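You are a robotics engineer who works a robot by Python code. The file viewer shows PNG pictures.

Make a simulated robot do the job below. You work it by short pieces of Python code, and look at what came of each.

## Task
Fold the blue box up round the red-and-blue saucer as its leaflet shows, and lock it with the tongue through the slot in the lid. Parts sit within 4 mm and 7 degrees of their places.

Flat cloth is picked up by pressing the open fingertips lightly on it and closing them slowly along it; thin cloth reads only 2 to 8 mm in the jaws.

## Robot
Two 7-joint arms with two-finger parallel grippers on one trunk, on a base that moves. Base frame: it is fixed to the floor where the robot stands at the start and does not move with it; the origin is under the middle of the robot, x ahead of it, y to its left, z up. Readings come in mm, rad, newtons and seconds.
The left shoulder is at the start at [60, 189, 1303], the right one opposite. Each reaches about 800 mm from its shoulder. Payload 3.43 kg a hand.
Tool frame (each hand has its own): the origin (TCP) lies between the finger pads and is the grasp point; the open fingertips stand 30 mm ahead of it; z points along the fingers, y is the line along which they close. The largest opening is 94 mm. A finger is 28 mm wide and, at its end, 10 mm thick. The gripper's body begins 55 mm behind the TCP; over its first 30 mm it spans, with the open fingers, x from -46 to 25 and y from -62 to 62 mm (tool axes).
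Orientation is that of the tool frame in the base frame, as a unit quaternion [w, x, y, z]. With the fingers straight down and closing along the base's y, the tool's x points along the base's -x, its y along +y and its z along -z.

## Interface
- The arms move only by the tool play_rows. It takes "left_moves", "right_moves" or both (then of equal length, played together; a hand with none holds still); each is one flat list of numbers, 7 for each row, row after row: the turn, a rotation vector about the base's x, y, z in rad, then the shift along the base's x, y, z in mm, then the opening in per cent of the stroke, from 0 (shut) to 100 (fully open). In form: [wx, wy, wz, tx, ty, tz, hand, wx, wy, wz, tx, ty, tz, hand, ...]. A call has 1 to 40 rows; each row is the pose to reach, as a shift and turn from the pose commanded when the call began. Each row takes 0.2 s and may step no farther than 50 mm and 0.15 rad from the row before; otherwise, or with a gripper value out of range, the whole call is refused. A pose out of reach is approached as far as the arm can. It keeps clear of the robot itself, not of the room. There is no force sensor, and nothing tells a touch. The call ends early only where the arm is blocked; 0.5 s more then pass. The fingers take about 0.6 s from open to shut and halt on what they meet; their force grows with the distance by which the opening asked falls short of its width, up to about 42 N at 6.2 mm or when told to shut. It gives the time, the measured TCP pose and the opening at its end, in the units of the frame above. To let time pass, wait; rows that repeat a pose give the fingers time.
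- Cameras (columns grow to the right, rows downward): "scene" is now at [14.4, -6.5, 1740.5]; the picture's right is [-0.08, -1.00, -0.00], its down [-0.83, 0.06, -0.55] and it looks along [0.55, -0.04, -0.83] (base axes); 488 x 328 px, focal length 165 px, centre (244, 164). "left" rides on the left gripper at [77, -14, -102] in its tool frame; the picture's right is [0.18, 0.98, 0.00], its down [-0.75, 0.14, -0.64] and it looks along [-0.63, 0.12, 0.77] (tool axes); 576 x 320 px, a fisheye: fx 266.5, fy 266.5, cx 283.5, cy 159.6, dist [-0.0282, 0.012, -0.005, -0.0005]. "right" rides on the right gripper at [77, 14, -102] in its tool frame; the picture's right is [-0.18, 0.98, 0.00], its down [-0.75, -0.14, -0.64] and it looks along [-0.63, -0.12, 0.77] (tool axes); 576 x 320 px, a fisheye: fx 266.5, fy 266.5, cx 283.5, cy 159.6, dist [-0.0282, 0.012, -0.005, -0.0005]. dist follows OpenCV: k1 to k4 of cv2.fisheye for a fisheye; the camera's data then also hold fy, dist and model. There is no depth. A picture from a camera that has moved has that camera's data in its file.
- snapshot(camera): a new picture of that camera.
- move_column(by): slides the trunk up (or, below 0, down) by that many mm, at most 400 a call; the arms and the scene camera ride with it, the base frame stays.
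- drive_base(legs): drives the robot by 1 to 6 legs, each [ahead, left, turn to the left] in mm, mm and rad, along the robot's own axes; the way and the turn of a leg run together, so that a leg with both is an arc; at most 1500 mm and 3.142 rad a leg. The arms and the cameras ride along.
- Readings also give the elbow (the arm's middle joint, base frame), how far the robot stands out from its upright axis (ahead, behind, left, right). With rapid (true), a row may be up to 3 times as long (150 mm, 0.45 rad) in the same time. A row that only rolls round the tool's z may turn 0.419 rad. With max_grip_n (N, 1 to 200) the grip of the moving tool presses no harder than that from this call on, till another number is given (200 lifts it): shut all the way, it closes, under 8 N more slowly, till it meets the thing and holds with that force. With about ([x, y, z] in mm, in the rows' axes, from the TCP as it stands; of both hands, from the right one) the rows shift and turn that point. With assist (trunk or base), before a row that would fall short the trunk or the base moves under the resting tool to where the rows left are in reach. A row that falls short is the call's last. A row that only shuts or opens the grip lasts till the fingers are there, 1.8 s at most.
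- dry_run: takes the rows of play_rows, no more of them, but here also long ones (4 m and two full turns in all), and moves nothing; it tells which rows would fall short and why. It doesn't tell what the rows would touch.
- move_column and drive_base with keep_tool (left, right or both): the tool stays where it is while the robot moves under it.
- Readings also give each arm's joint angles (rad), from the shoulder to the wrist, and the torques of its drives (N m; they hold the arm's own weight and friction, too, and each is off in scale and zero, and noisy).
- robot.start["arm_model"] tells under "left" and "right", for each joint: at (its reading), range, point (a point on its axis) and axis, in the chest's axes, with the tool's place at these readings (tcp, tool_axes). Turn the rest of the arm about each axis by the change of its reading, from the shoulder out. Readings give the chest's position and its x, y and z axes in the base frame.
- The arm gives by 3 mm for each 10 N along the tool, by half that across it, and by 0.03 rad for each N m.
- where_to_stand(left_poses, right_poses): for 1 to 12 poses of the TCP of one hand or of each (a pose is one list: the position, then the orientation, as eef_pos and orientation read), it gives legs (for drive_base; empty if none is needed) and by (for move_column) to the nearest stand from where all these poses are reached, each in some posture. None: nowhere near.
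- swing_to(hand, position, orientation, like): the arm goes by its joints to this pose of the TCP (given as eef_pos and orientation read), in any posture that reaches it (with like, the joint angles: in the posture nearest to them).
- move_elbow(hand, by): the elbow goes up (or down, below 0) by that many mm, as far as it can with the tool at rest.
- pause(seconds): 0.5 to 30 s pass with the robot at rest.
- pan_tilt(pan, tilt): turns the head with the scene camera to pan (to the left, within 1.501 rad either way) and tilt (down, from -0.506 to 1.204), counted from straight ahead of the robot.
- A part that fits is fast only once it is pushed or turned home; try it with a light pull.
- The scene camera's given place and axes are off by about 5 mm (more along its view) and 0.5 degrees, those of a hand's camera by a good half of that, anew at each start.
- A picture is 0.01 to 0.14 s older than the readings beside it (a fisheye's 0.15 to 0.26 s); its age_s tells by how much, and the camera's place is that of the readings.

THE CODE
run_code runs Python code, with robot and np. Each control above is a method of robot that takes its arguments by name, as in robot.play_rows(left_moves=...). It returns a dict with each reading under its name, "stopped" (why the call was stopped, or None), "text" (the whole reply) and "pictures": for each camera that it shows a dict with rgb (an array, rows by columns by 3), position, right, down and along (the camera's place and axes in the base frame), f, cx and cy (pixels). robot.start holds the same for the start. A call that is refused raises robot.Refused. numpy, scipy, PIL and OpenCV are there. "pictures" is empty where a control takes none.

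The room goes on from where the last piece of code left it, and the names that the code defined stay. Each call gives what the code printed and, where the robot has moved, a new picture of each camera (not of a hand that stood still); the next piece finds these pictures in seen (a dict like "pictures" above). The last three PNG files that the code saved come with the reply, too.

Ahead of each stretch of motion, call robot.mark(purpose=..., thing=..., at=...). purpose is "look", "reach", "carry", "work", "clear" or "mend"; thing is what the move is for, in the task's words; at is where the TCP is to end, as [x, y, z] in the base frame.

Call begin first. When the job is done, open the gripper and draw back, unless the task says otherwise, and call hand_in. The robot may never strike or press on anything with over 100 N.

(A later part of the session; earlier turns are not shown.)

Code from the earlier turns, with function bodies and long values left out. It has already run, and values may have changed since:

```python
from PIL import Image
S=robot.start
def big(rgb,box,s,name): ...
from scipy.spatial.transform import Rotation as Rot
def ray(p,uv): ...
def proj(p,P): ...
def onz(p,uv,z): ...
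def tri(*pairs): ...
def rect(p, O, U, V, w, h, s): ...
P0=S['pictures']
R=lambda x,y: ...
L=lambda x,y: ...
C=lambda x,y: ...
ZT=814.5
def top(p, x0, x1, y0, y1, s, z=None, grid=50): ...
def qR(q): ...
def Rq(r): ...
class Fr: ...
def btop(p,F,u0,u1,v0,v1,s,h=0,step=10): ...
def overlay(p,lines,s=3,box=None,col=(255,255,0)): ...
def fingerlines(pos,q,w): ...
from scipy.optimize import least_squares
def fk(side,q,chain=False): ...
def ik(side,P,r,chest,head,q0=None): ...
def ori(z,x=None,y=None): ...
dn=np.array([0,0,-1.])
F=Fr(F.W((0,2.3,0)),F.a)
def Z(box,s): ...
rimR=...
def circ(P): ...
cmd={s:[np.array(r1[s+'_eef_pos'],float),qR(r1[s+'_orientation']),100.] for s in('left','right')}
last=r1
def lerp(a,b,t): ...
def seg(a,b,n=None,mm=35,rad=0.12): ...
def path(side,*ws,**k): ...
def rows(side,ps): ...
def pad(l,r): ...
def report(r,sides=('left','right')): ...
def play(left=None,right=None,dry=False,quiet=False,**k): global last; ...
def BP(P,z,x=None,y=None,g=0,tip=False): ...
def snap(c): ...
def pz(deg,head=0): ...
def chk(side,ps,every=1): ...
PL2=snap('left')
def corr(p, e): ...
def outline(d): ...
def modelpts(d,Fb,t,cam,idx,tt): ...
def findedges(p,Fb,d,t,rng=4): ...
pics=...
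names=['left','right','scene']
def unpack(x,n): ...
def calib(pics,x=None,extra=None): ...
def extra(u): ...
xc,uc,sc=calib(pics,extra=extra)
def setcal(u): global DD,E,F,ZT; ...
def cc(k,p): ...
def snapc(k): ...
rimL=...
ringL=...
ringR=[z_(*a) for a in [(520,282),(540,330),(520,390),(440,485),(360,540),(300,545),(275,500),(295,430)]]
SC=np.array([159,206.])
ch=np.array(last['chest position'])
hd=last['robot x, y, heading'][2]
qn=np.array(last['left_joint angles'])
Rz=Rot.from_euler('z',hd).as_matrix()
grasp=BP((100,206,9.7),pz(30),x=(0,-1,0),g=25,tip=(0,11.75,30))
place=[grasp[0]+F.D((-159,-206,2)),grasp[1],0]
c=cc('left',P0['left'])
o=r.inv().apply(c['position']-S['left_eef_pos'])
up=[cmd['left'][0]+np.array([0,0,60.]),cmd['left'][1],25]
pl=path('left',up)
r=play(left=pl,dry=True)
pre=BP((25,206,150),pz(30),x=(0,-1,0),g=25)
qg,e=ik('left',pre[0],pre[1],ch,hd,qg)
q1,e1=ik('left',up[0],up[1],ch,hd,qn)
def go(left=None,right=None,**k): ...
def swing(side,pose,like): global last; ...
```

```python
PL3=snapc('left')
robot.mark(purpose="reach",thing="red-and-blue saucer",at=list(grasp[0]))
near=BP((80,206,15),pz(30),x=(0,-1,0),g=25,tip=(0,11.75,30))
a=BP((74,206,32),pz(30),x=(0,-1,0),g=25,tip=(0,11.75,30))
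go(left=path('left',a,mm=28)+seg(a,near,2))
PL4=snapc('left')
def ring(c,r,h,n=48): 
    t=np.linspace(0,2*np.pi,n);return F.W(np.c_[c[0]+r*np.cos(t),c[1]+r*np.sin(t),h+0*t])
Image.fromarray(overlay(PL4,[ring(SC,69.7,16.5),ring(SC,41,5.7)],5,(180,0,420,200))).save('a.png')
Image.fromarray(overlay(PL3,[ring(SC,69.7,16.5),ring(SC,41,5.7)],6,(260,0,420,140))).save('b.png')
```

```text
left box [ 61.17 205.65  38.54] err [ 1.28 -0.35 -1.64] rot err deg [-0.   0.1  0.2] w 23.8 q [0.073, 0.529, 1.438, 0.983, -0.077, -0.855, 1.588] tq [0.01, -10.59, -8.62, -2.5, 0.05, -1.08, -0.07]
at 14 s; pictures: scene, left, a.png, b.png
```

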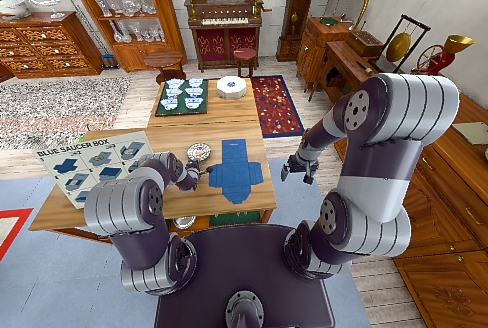

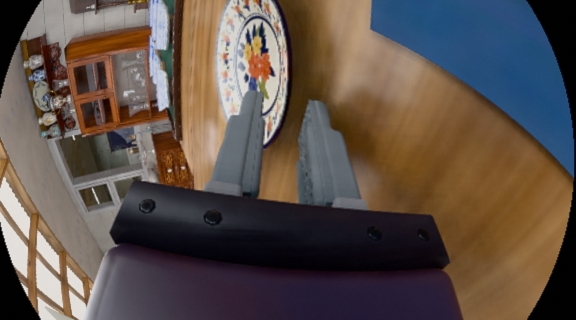

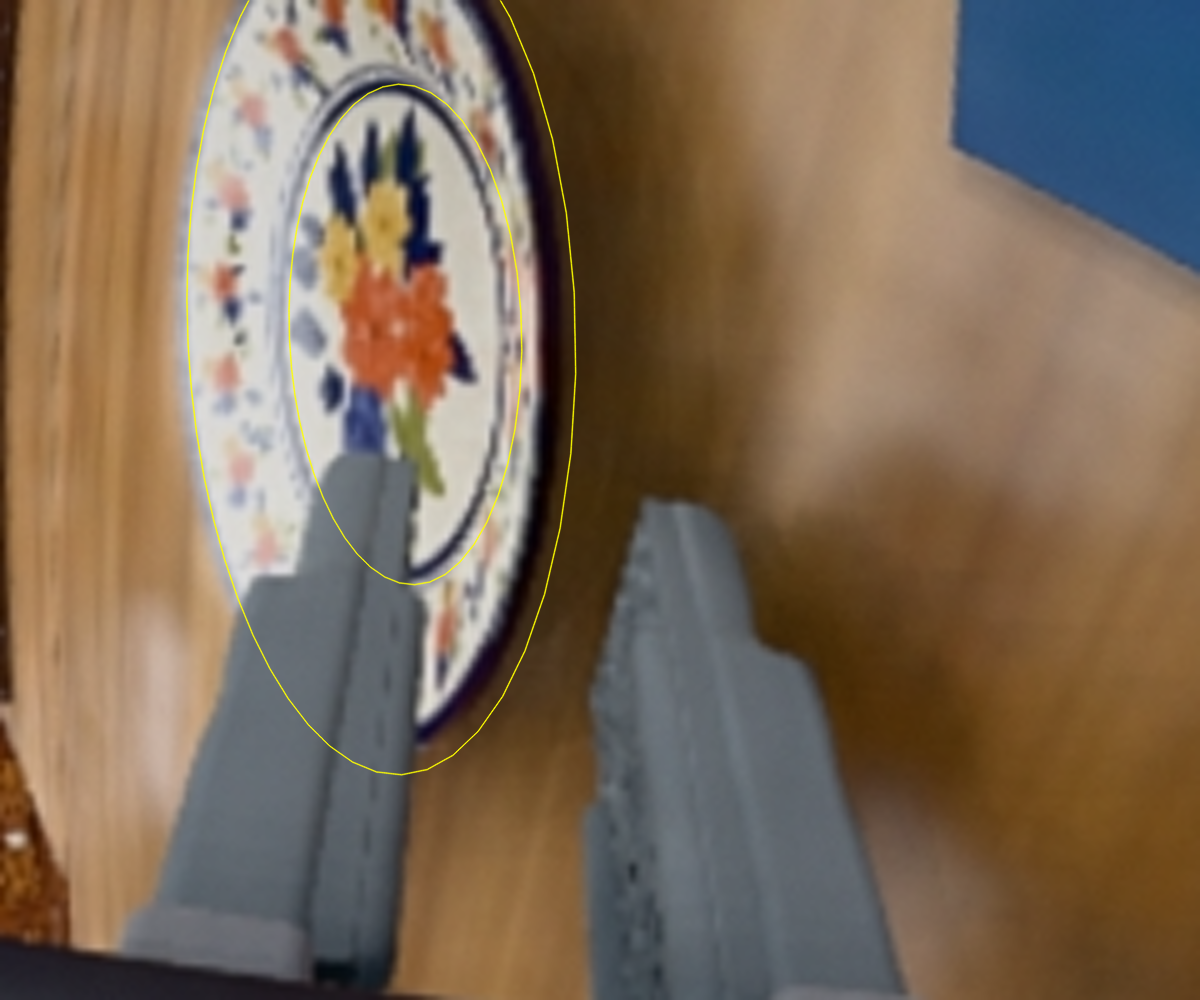

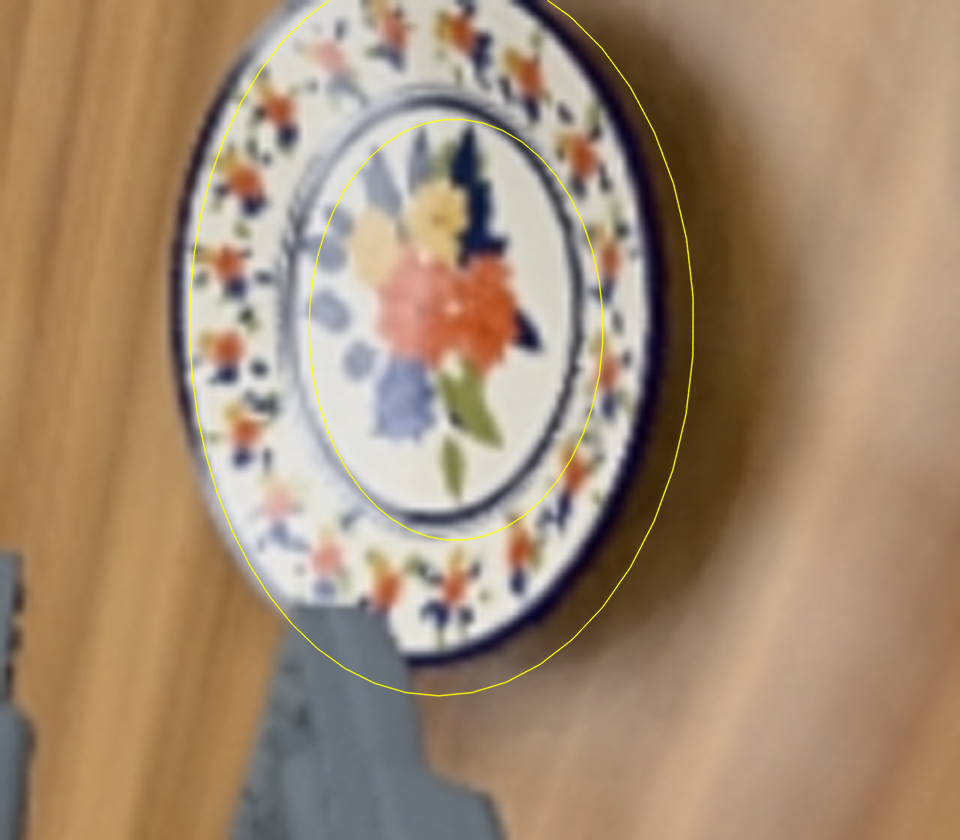

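```python
pics+= [('left',PL3['raw'],1),('left',PL4['raw'],1)]
z_=Z((260,0),6)
rimL3=[z_(*a) for a in [(240,55),(190,150),(169,280),(180,400),(400,665),(480,660),(560,600),(630,490),(664,370),(665,260),(640,140),(590,45)]]
ringL3=[z_(*a) for a in [(430,98),(350,135),(300,220),(294,320),(315,410),(375,495),(440,518),(510,490),(560,415),(579,320),(568,220),(510,125)]]
z_=Z((180,0),5)
rimL4=[z_(*a) for a in [(212,50),(183,170),(175,300),(182,420),(205,540),(440,728),(495,650),(535,540),(557,400),(557,280),(540,150),(505,40)]]
ringL4=[z_(*a) for a in [(385,85),(320,130),(285,240),(283,370),(300,460),(430,570),(470,520),(500,400),(502,280),(480,170),(440,108)]]
z_=Z((260,0),6);yel3=z_(440,213);wh3=z_(453,307);z_=Z((180,0),5);yel4=z_(385,217);wh4=z_(398,328);z_=Z((170,0),8);yel2=z_(488,352);wh2=z_(528,470)
def extra2(u):
    o=list(extra(u))
    cs={i:corr(pics[i][1],u['E'][pics[i][0]]+u['pe'][i]) for i in (3,6,8,9)}
    for sets in ({3:ringR,6:ringL,8:ringL3,9:ringL4},):
        # best common circle: residuals after linear fit at best height
        def res(h):
            P=np.vstack([onz(cs[i],v,h) for i,v in sets.items()]);c,r,_=circ(P);return (np.linalg.norm(P[:,:2]-c,axis=1)-r)
        a,b=res(818.),res(824.);t=-(a@(b-a))/((b-a)@(b-a));o+=list(res(818+6*t)/1.0)
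    return np.array(o)
xc,uc,sc=calib(pics,xc,extra=extra2)
for k in names: print(k,uc['E'][k][:3],np.degrees(uc['E'][k][3:]))
print(uc['pose'],np.degrees(uc['pose'][3]),sc['pose']);print(uc['d'],uc['t'],sc['t'],uc['odo'])
print(np.c_[uc['pe'][:,:3],np.degrees(uc['pe'][:,3:])])
setcal(uc)
cam=[corr(p,uc['E'][k]+uc['pe'][i]) for i,(k,p,g) in enumerate(pics)]
for h in (12,14,16,18,20):
    print(h,[np.r_[c[0],c[1]].round(1).tolist() for c in [circ(F.B(onz(p_,r_,ZT+h))) for p_,r_ in ((cam[6],rimL),(cam[8],rimL3),(cam[9],rimL4),(cam[3],rimR))]])
for h in (2,4,6,8):
    print(h,[np.r_[c[0],c[1]].round(1).tolist() for c in [circ(F.B(onz(p_,r_,ZT+h))) for p_,r_ in ((cam[6],ringL),(cam[8],ringL3),(cam[9],ringL4),(cam[3],ringR))]])
print(F.B(tri((cam[6],wh2),(cam[8],wh3),(cam[9],wh4))[0]),tri((cam[6],wh2),(cam[8],wh3),(cam[9],wh4))[1])
```

```text
[(132, 0.18), (103, 0.18), (159, 0.44), (85, 0.16), (81, 0.2), (114, 0.17), (24, 0.22), (160, 0.13), (24, 0.25), (13, 0.41)]
left [ 0.62 -1.91 -0.79] [-0.72 -0.01  0.11]
right [ 0.44 -2.11 -0.37] [-0.39  0.4   0.2 ]
scene [ 0.43  1.43 12.76] [-0.06  0.14  0.17]
[ 531.99 -156.05  819.48   -0.32] -18.060457488571306 [0.87 0.42 1.07 0.  ]
[ 74.65  73.38 104.56 144.67  61.97 253.18 109.69 154.5   39.47 169.46] 1.2618395818222765 0.4661956670345943 [ 0.01 -0.38 -0.  ]
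[[ 0.17 -0.07  0.38 -0.03  0.01 -0.03]
 [ 0.01 -0.1  -0.28  0.08  0.03  0.  ]
 [ 0.    0.01  0.1   0.    0.01  0.03]
 [-0.1  -0.04 -0.67  0.01  0.01  0.05]
 [ 0.03  0.38 -0.96 -0.02 -0.03  0.06]
 [ 0.01  0.02 -0.01 -0.01  0.   -0.01]
 [-1.33 -0.72  0.4   0.04 -0.03 -0.02]
 [-0.01 -0.01 -0.03  0.   -0.01 -0.01]
 [ 2.19  0.25  0.49 -0.25  0.04  0.  ]
 [ 0.17 -0.13 -0.15 -0.01  0.   -0.02]]
12 [[165.3, 209.1, 71.0], [164.8, 207.6, 71.1], [170.4, 211.0, 74.5], [165.4, 213.3, 71.8]]
14 [[162.2, 208.0, 70.1], [162.5, 206.8, 70.4], [166.0, 209.1, 72.8], [162.8, 210.3, 71.3]]
16 [[159.2, 206.9, 69.1], [160.3, 206.0, 69.6], [161.6, 207.2, 71.1], [160.2, 207.3, 70.8]]
18 [[156.2, 205.8, 68.2], [158.0, 205.2, 68.9], [157.3, 205.3, 69.4], [157.6, 204.3, 70.3]]
20 [[153.2, 204.7, 67.3], [155.8, 204.3, 68.2], [152.9, 203.4, 67.7], [155.0, 201.3, 69.8]]
2 [[164.0, 208.4, 41.7], [162.8, 206.9, 41.5], [165.9, 209.8, 42.4], [162.4, 211.8, 41.6]]
4 [[161.2, 207.4, 41.2], [160.7, 206.1, 41.1], [162.0, 208.1, 41.5], [159.9, 208.9, 41.3]]
6 [[158.3, 206.4, 40.7], [158.6, 205.3, 40.7], [158.2, 206.5, 40.7], [157.4, 206.0, 41.1]]
8 [[155.5, 205.3, 40.2], [156.4, 204.5, 40.3], [154.4, 204.8, 39.8], [154.9, 203.1, 40.8]]
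[150.4  202.5    6.06] [0.2850090858525612, 0.07101290850912037, 0.37774958371078476]
at 14 s; pictures: none, as the robot has not moved
```

```python
PL5=snapc('left')
print(np.abs(PL5['rgb'].astype(int)-PL4['rgb']).mean(),PL5['raw']['position'],PL4['raw']['position'])
def blanklines(Fb,d,h=0): return [Fb.W(np.c_[s,[h,h]]) for s in outline(d)]
Image.fromarray(overlay(PL5,blanklines(F,DD)+[ring((158.5,206),69.7,17.3)]+fingerlines(last['left_eef_pos'],last['left_orientation'],23.8),4,(200,0,576,220))).save('a.png')
Image.fromarray(overlay(cc('left',PL3['raw']),blanklines(F,DD)+[ring((158.5,206),69.7,17.3)],4,(200,0,576,220))).save('b.png')
Image.fromarray(overlay(cc('left',PL2),blanklines(F,DD)+[ring((158.5,206),69.7,17.3)],4,(170,0,546,220))).save('c.png')
```

```text
9.806472439236112 [552.5 -26.2 919.5] [552.5 -26.2 919.5]
at 14 s; pictures: a.png, b.png, c.png
```

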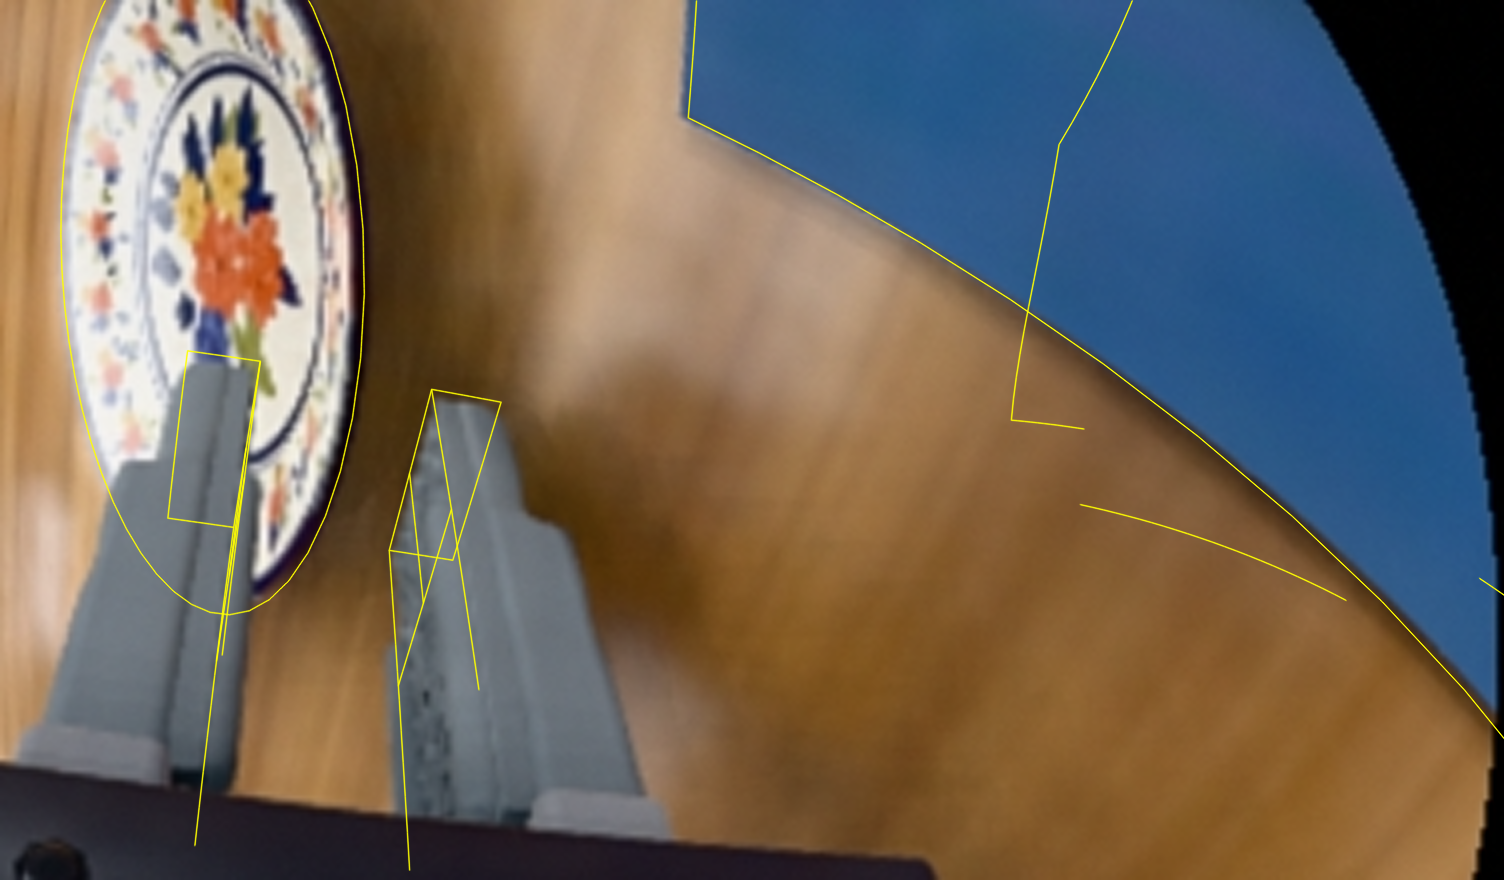

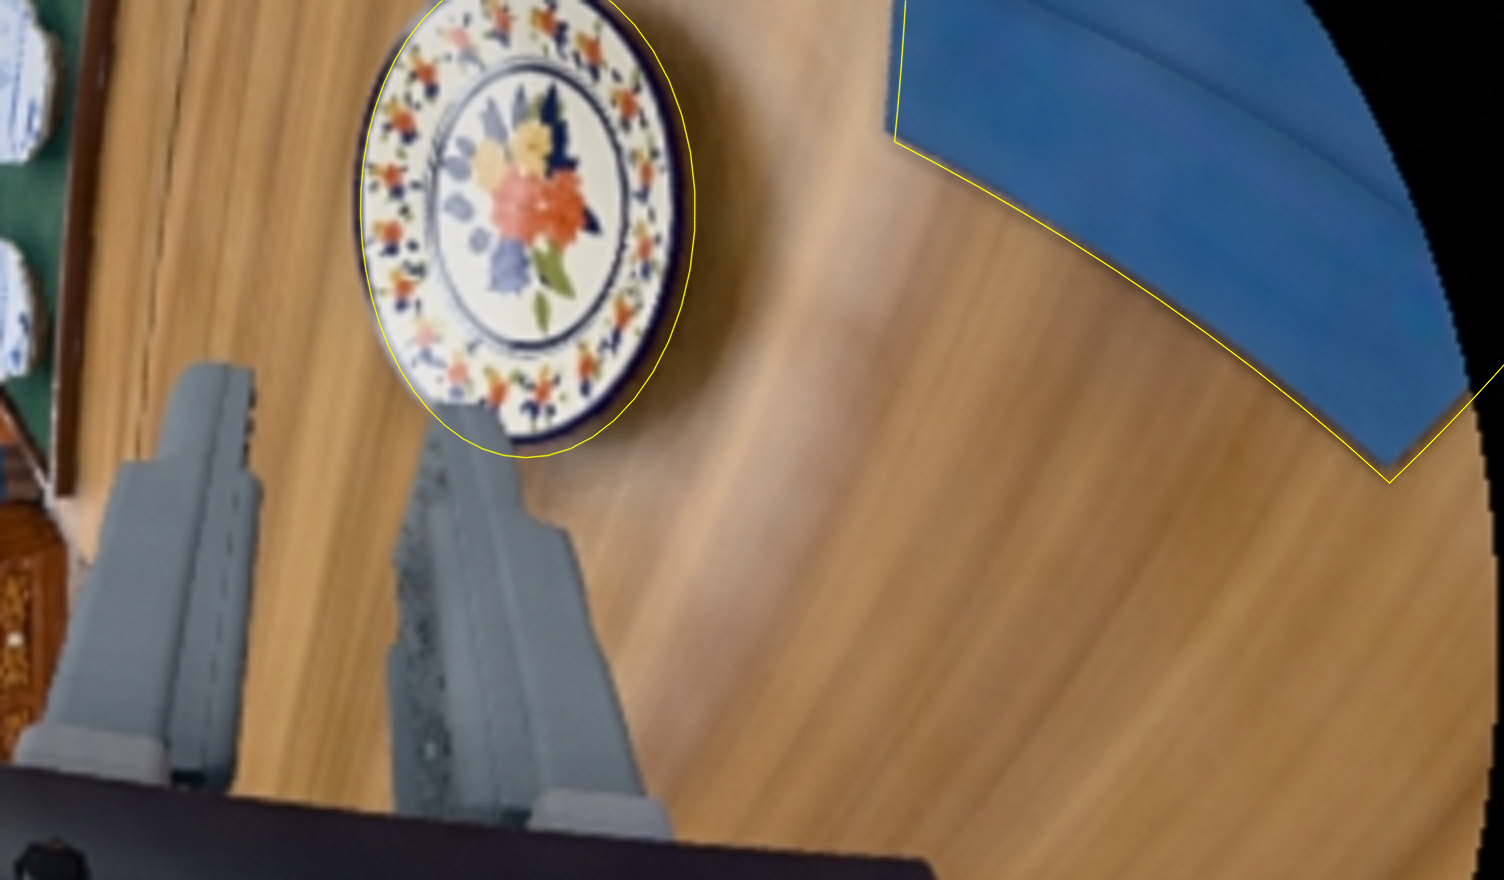

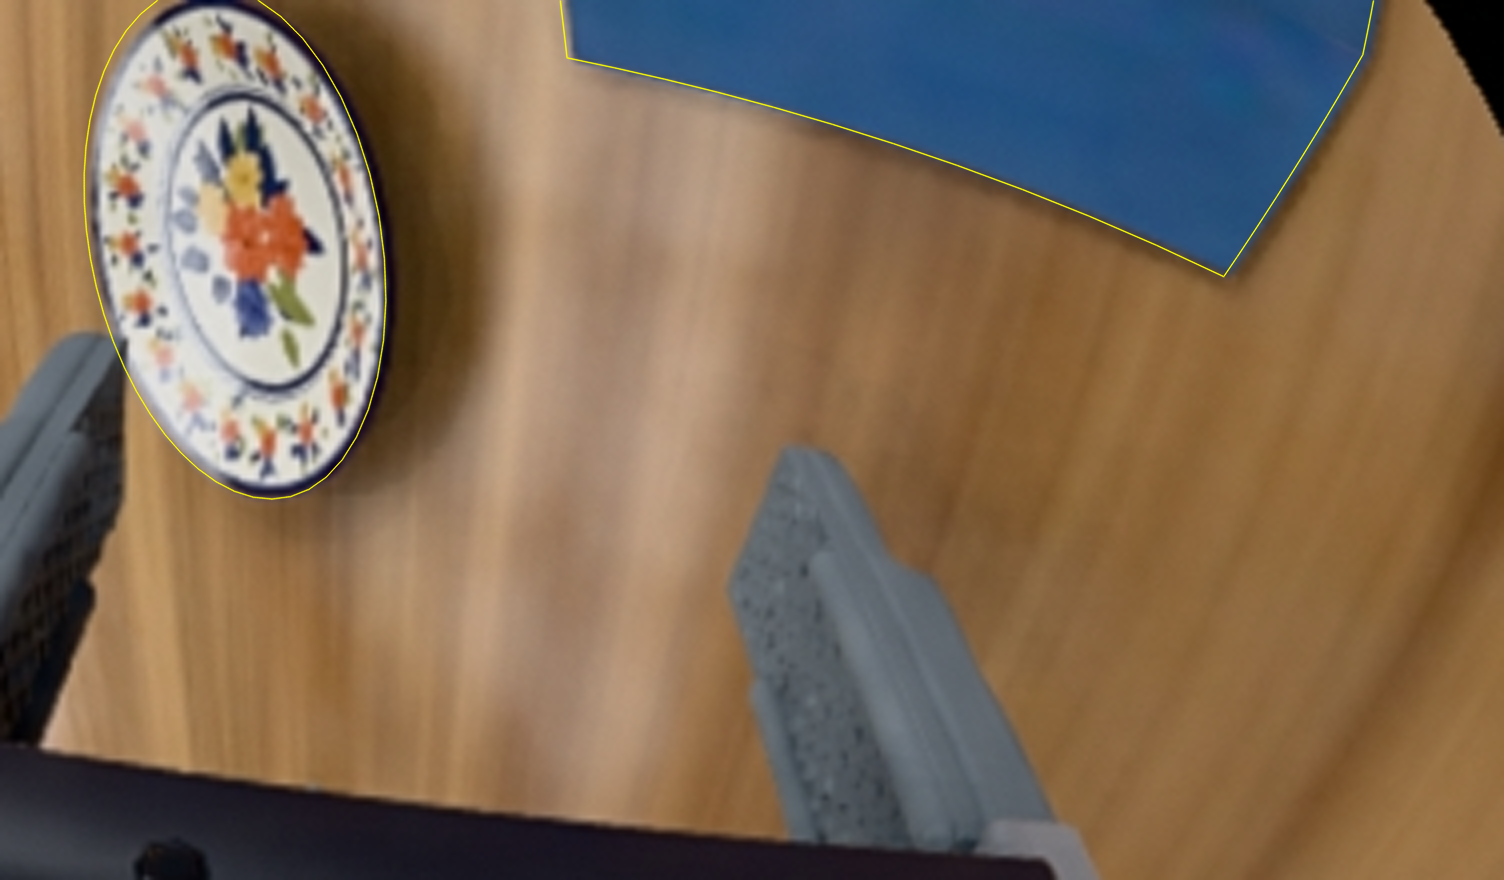

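```python
def tipB(side,t,r=None):
    r=r or last;return F.B(np.array(r[side+'_eef_pos'])+qR(r[side+'_orientation']).apply(np.array(t,float)))
print(tipB('left',(0,11.9,30)))
c0=cmd['left']
w1=[c0[0]+F.D((6,0,-3.2)),c0[1],25];w2=[c0[0]+F.D((19,0,-3.4)),c0[1],25]
go(left=[w1]+seg(w1,w2,2))
print(tipB('left',(0,11.9,30)))
PL6=snapc('left')
Image.fromarray(overlay(PL6,[ring((158.5,206),69.7,17.3)],6,(180,0,400,200))).save('a.png')
```

```text
[ 79.99 206.11  11.77]
left box [ 78.48 206.77  34.32] err [ 0.75  0.42 -1.04] rot err deg [-0.   0.3  0.2] w 23.7 q [0.066, 0.588, 1.386, 0.93, -0.073, -0.808, 1.59] tq [0.43, -11.48, -8.14, -2.25, 0.03, -1.22, -0.05]
[ 98.39 206.91   8.92]
at 15 s; pictures: scene, left, a.png
```

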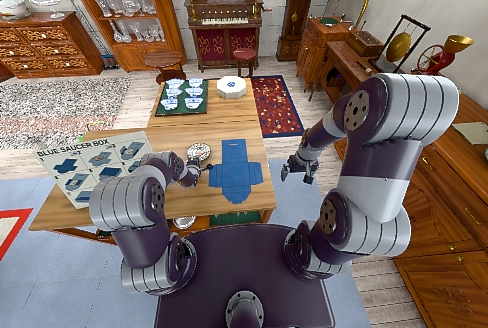

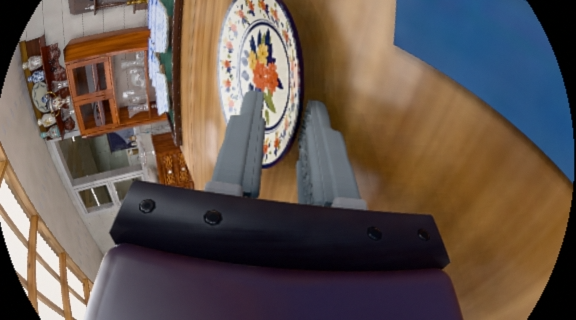

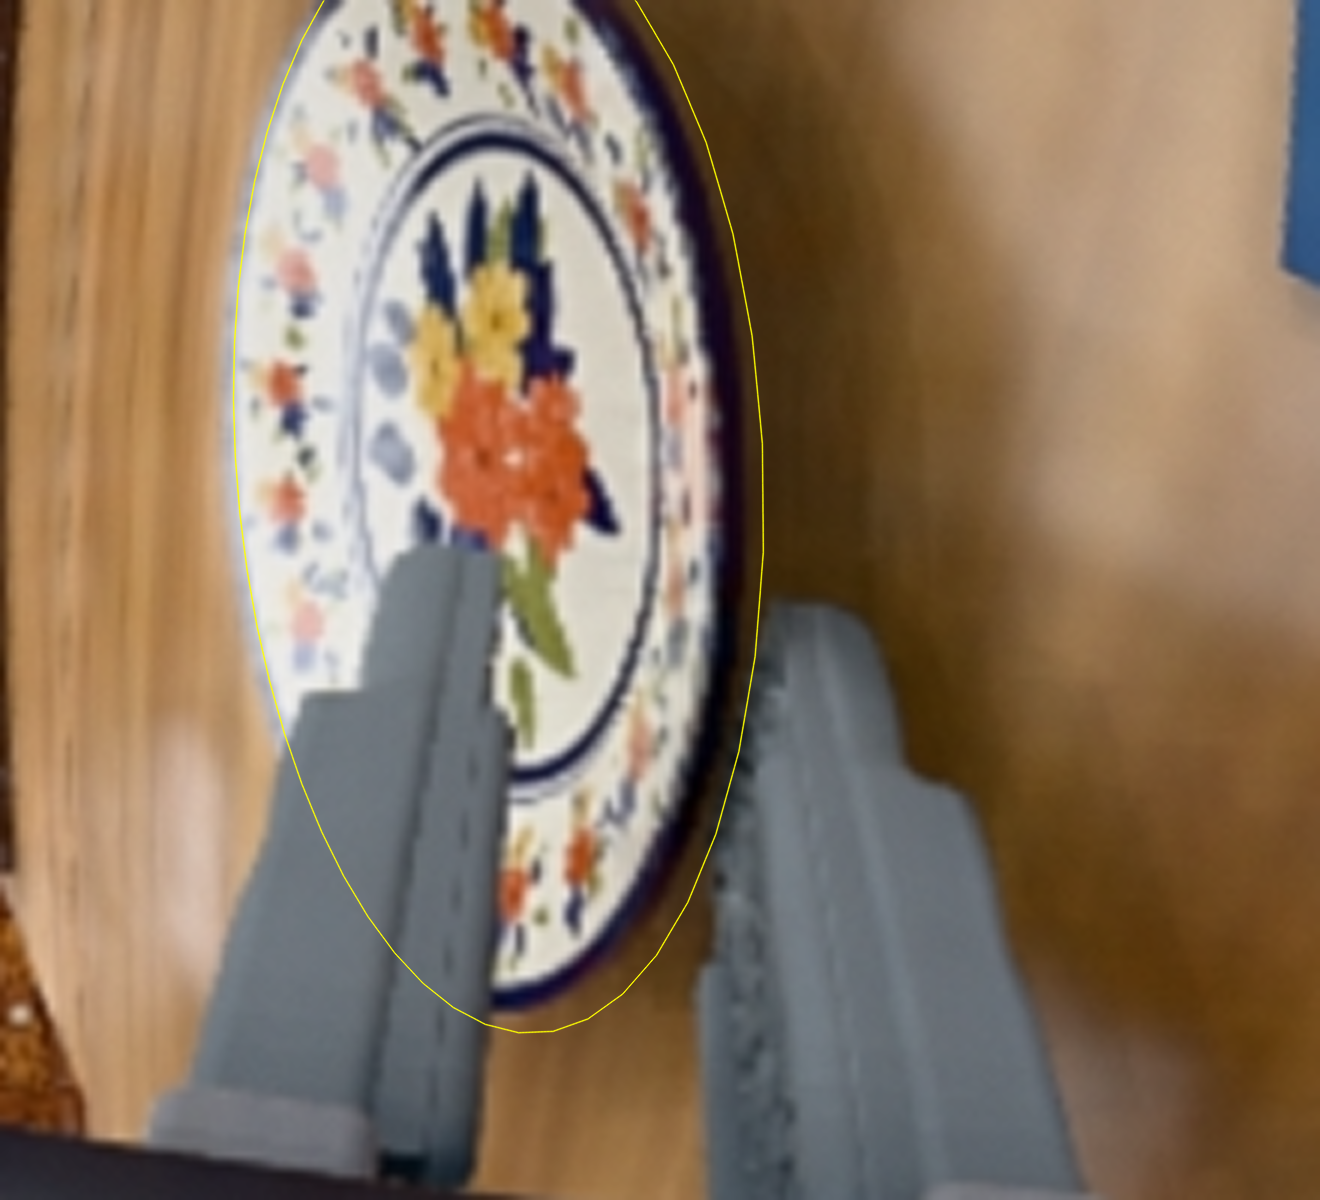

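```python
def fitsaucer(p,rim,rng,x0,tilt=False,RR=69.9,RI=41.0,dh=11.8):
    def f(x):
        c=F.W(x[:3]);n=F.D([x[3],x[4],1]) if tilt else np.array([0,0,1.]);n=n/np.linalg.norm(n);o=[]
        t=np.linspace(0,2*np.pi,720);e1=np.cross(F.v,n);e1/=np.linalg.norm(e1);e2=np.cross(n,e1)
        for pts,r,h in((rim,RR,0),(rng,RI,-dh)):
            if not len(pts):continue
            uv=proj(p,c+n*h+r*(np.cos(t)[:,None]*e1+np.sin(t)[:,None]*e2))
            tg=np.roll(uv,-1,0)-np.roll(uv,1,0);tg/=np.linalg.norm(tg,axis=1)[:,None]
            for q in pts:
                k=np.argmin(((uv-q)**2).sum(1));d=q-uv[k];o.append(d[0]*tg[k,1]-d[1]*tg[k,0])
        return np.array(o)
    s=least_squares(f,np.r_[x0,[0,0] if tilt else []],diff_step=None,x_scale=np.r_[1,1,1,[.01,.01] if tilt else []]);return s.x,float(np.std(s.fun))
z_=Z((180,0),6)
rim6=[z_(*a) for a in [(318,0),(250,150),(222,300),(222,450),(240,600),(272,720),(510,1012),(600,975),(680,880),(730,720),(745,560),(742,400),(715,220),(670,90),(615,0)]]
ring6=[z_(*a) for a in [(490,140),(420,175),(370,280),(356,420),(366,540),(525,775),(590,735),(640,630),(657,480),(645,340),(600,215),(550,160)]]
print(fitsaucer(PL6,rim6,ring6,[158,206,17]),fitsaucer(PL6,rim6,ring6,[158,206,17],True))
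print(fitsaucer(PL5,rimL4,ringL4,[158,206,17]),fitsaucer(PL5,rimL4,ringL4,[158,206,17],True))
```

```text
(array([161.57, 206.46,  17.86]), 1.0816007415399558) (array([164.32, 208.09,  16.36,  -0.02,  -0.01]), 0.7369663686325714)
(array([160.13, 206.63,  16.68]), 0.8716663155291299) (array([163.06, 208.16,  15.18,  -0.01,  -0.02]), 0.4978890353578613)
at 15 s; pictures: none, as the robot has not moved
```

```python
c0=cmd['left']
w=[c0[0]+F.D((5,0,0)),c0[1],25]
go(left=[w,[w[0],w[1],17],[w[0],w[1],9],[w[0],w[1],0],[w[0],w[1],0]])
robot.mark(purpose="carry",thing="red-and-blue saucer",at=list(F.W((-75,0,37))))
go(left=path('left',[w[0]+F.D((-4,-4,30)),w[1],0],mm=10))
PL7=snapc('left')
big(PL7['rgb'],(180,0,400,200),6,'a.png')
```

```text
left box [ 83.5  205.88  35.22] err [ 0.77 -0.47 -0.14] rot err deg [ 0.  -0.5  0.1] w 3.1 q [0.066, 0.607, 1.375, 0.913, -0.072, -0.812, 1.592] tq [0.14, -9.45, -7.44, -1.65, 0.01, -0.5, -0.08]
left box [ 78.71 203.48  65.32] err [-0.02  1.13 -0.04] rot err deg [-0.   0.2 -0.1] w 2.7 q [0.056, 0.456, 1.398, 1.021, -0.061, -0.778, 1.59] tq [0.17, -11.21, -9.45, -2.99, 0.03, -1.57, -0.06]
at 18 s; pictures: scene, left, a.png
```

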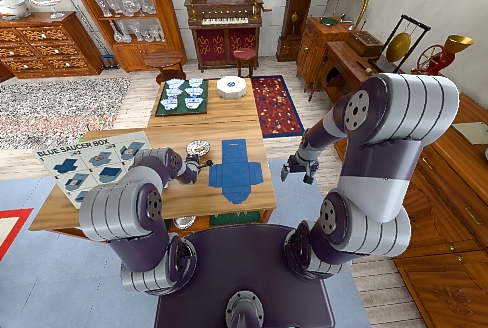

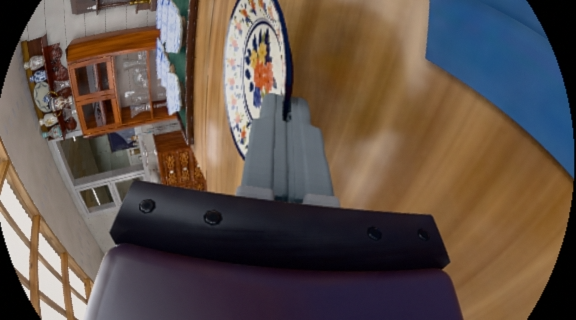

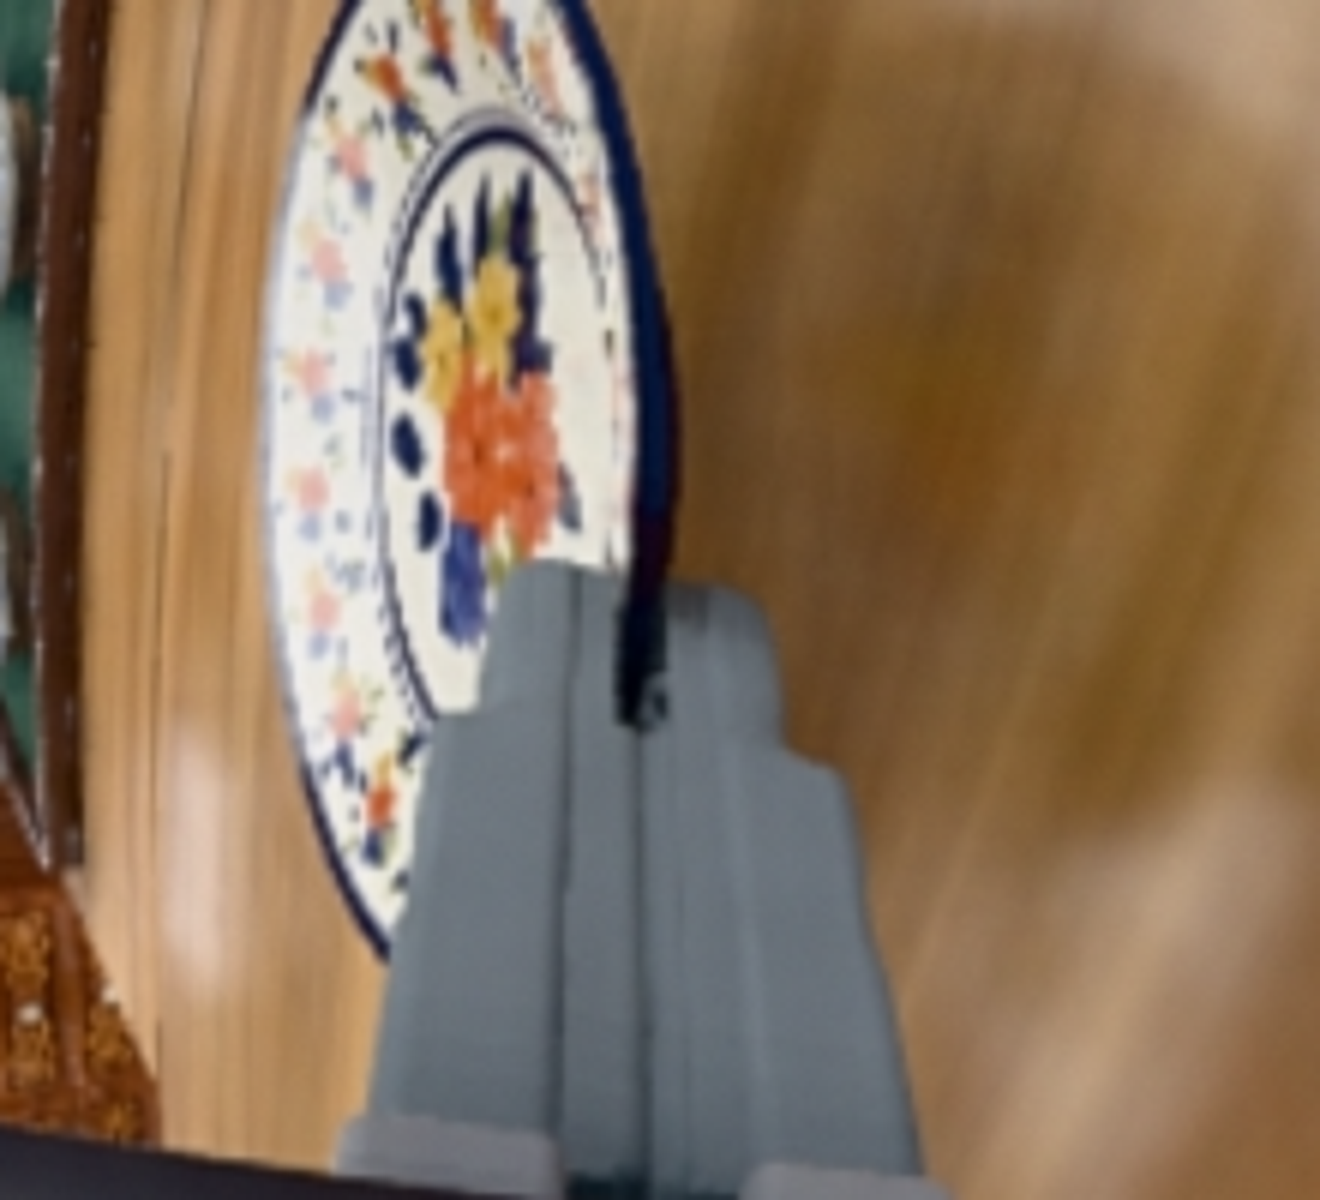

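```python
z_=Z((180,0),6)
rim7=[z_(*a) for a in [(338,0),(300,120),(268,270),(258,430),(270,620),(305,790),(372,945),(678,560),(682,430),(665,290),(632,130),(590,0)]]
ring7=[z_(*a) for a in [(495,133),(440,175),(398,280),(380,420),(385,560),(405,660),(555,165),(598,240)]]
xs,e=fitsaucer(PL7,rim7,ring7,[157,203,55],True);print(xs,e,np.degrees(xs[3:]))
n=F.D([xs[3],xs[4],1]);n/=np.linalg.norm(n)
rl=qR(last['left_orientation']);Pl=np.array(last['left_eef_pos'])
s_c=rl.inv().apply(F.W(xs[:3])-Pl);s_n=rl.inv().apply(n);print(s_c,s_n)
rp=ori(F.D(pz(28)),x=-F.v)
print('normal at placing',rp.apply(s_n)@F.M)
hov=[F.W((-1,0,38))-rp.apply(s_c),rp,0];print(F.B(hov[0]))
mid=[(cmd['left'][0]+hov[0])/2+np.array([0,0,12]),lerp(cmd['left'],hov,.5)[1],0]
pl=path('left',mid,hov,mm=24)
rpre=BP((0,-178,190),dn,x=(0,-1,0),g=100)
pr=path('right',rpre,n=len(pl)+2)
chk('left',pl,4);chk('right',pr,4)
play(left=pl,right=pr,dry=True);
```

```text
[162.58 204.07  46.66   0.09  -0.  ] 0.6756901848701264 [ 5.03 -0.18]
[ -0.41 -26.1   81.86] [ 0.   -0.9  -0.43]
normal at placing [ 0.05 -0.    1.  ]
[-85.53  -0.41  53.39]
left 0 0.0 [-0.01, 0.42, 1.43, 1.05, 0.01, -0.81, 1.57]
left 4 0.0 [-0.27, 0.3, 1.52, 1.2, 0.29, -0.94, 1.53]
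left 8 0.0 [-0.62, 0.3, 1.56, 1.24, 0.63, -1.04, 1.54]
left 11 0.0 [-0.89, 0.37, 1.53, 1.21, 0.9, -1.06, 1.54]
right 0 0.0 [0.18, 0.13, 0.39, 2.12, 0.0, 0.5, -0.29]
right 4 0.0 [0.1, 0.24, 0.37, 1.99, 0.0, 0.55, -0.65]
right 8 0.0 [0.03, 0.36, 0.33, 1.85, 0.0, 0.61, -1.04]
right 12 0.0 [-0.02, 0.49, 0.29, 1.69, 0.0, 0.68, -1.44]
right 13 0.0 [-0.03, 0.52, 0.27, 1.65, 0.0, 0.7, -1.54]
every row is in reach
at 18 s; pictures: scene
```

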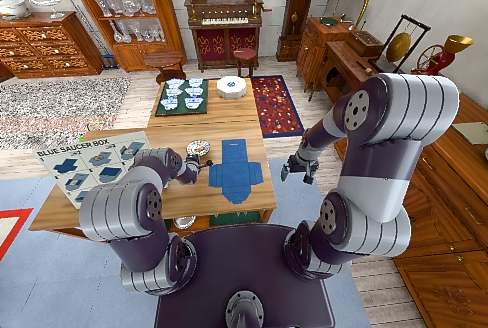

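```python
rp=ori(F.D(pz(29)),x=-F.v)
hov=[F.W((0,0,33))-rp.apply(s_c),rp,0]
pl=path('left',mid,hov,mm=24)
go(left=pl,right=pr)
PL8=snapc('left');PR8=snapc('right')
def baselines(Fb,h=1.3): return [Fb.W([(75,75,h),(75,-75,h),(-75,-75,h),(-75,75,h),(75,75,h)])]
Image.fromarray(overlay(PR8,blanklines(F,DD)+baselines(F),4,(130,0,430,220))).save('a.png')
Image.fromarray(overlay(PL8,blanklines(F,DD)+baselines(F),4,(180,0,520,220))).save('b.png')
```

```text
left box [-82.56  -3.84  51.52] err [ 1.69 -3.42  1.65] rot err deg [0.2 0.1 0.1] w 2.7 q [-0.881, 0.407, 1.463, 1.262, 0.89, -1.058, 1.559] tq [0.46, -8.59, -7.66, -1.18, -0.09, -1.58, 0.0]
right box [   0.1  -177.36  190.52] err [0.1  0.64 0.52] rot err deg [ 0.   0.3 -0.2] w 93.8 q [-0.04, 0.501, 0.302, 1.634, 0.002, 0.707, -1.531] tq [0.34, -8.01, -9.19, -2.98, -0.03, -0.06, -0.07]
at 22 s; pictures: scene, right, left, a.png, b.png
```

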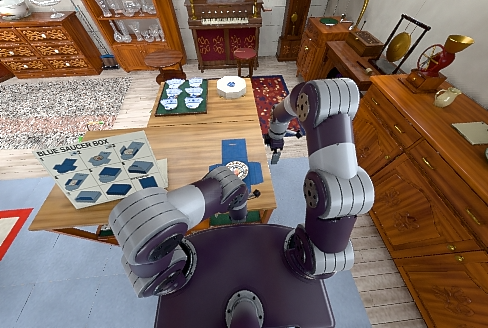

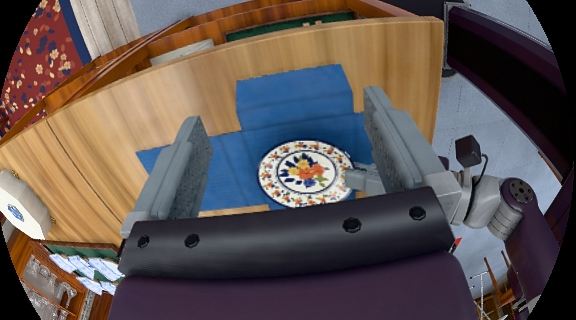

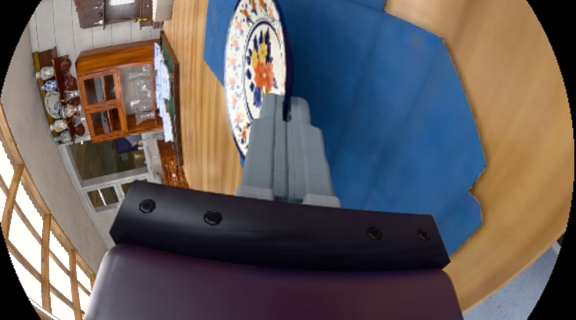

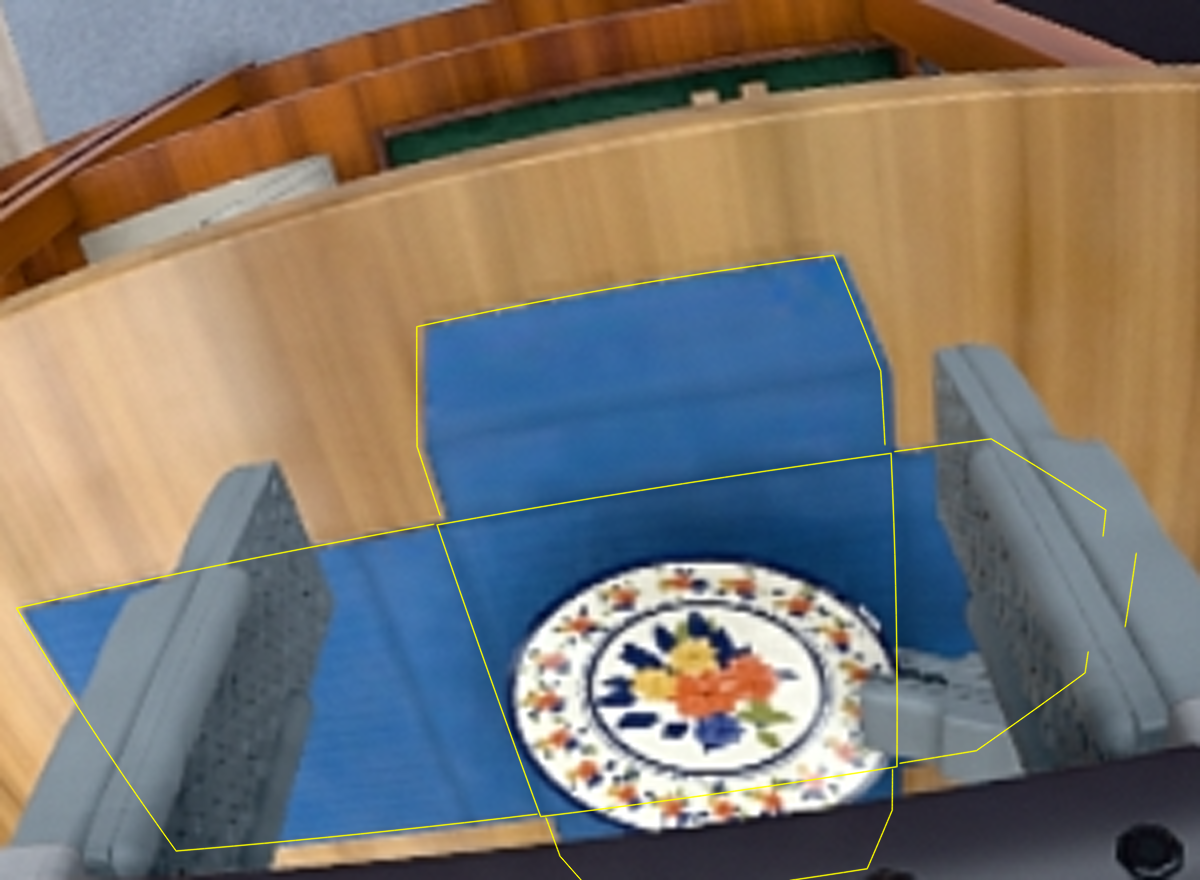

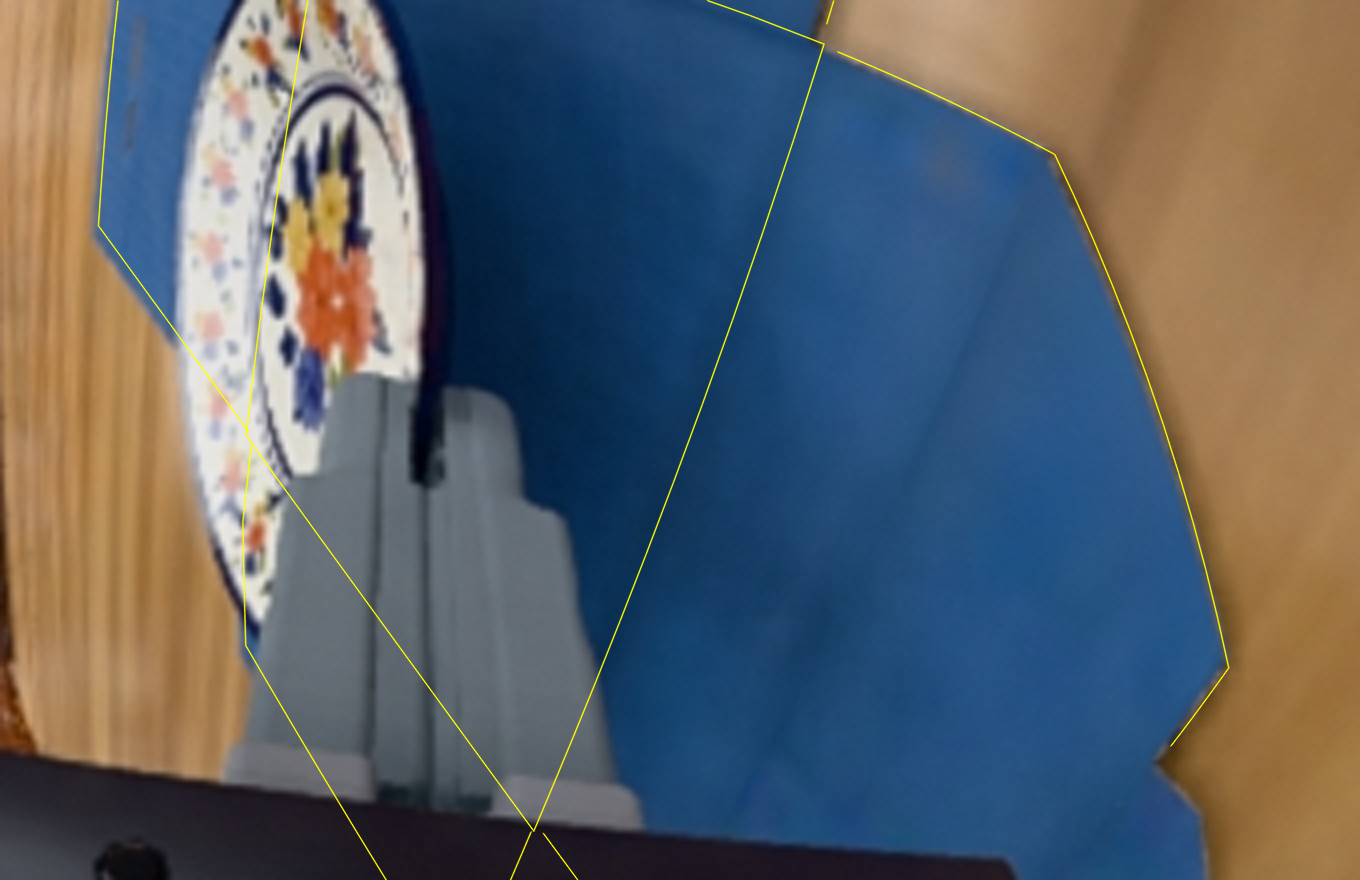

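```python
def fitcam(p,Fb=None,sig=np.r_[1.5,1.5,1.5,.004,.004,.004],use=None,t=1.3):
    Fb=Fb or F;e=np.zeros(6)
    for it in range(3):
        idx,tt,ob,nn=findedges(corr(p,e),Fb,DD,t,7 if it==0 else 4)
        if use is not None:
            m=np.isin(idx,use);idx,tt,ob,nn=idx[m],tt[m],ob[m],nn[m]
        def f(y):
            c=corr(p,y*sig);P,_,_=modelpts(DD,Fb,t,c['position'],idx,tt)
            return np.r_[((proj(c,P)-ob)*nn).sum(1)/.5,y]
        s=least_squares(f,e/sig,loss='soft_l1');e=s.x*sig
    print('fitcam n',len(idx),'rms',round(float(np.std(s.fun[:-6])*.5),2),e[:3],np.degrees(e[3:]))
    return corr(p,e)
cR=fitcam(PR8);cL=fitcam(PL8)
z_=Z((130,0),4)
big(PR8['rgb'],(245,125,365,215),10,'a.png')
print(fitsaucer(cL,rim7,ring7,[0,0,35],True), F.B(np.array(last['left_eef_pos'])+qR(last['left_orientation']).apply(s_c)))
Image.fromarray(overlay(cR,blanklines(F,DD)+baselines(F),4,(130,0,430,220))).save('b.png')
```

```text
fitcam n 74 rms 0.23 [-1.7   0.2   1.38] [ 0.06 -0.16  0.  ]
fitcam n 44 rms 0.28 [0.78 0.8  0.49] [ 0.56 -0.02  0.17]
(array([ 0.66, -2.2 , 33.96,  0.06,  0.  ]), 0.6757869492783599) [ 1.65 -3.28 34.48]
at 22 s; pictures: a.png, b.png
```

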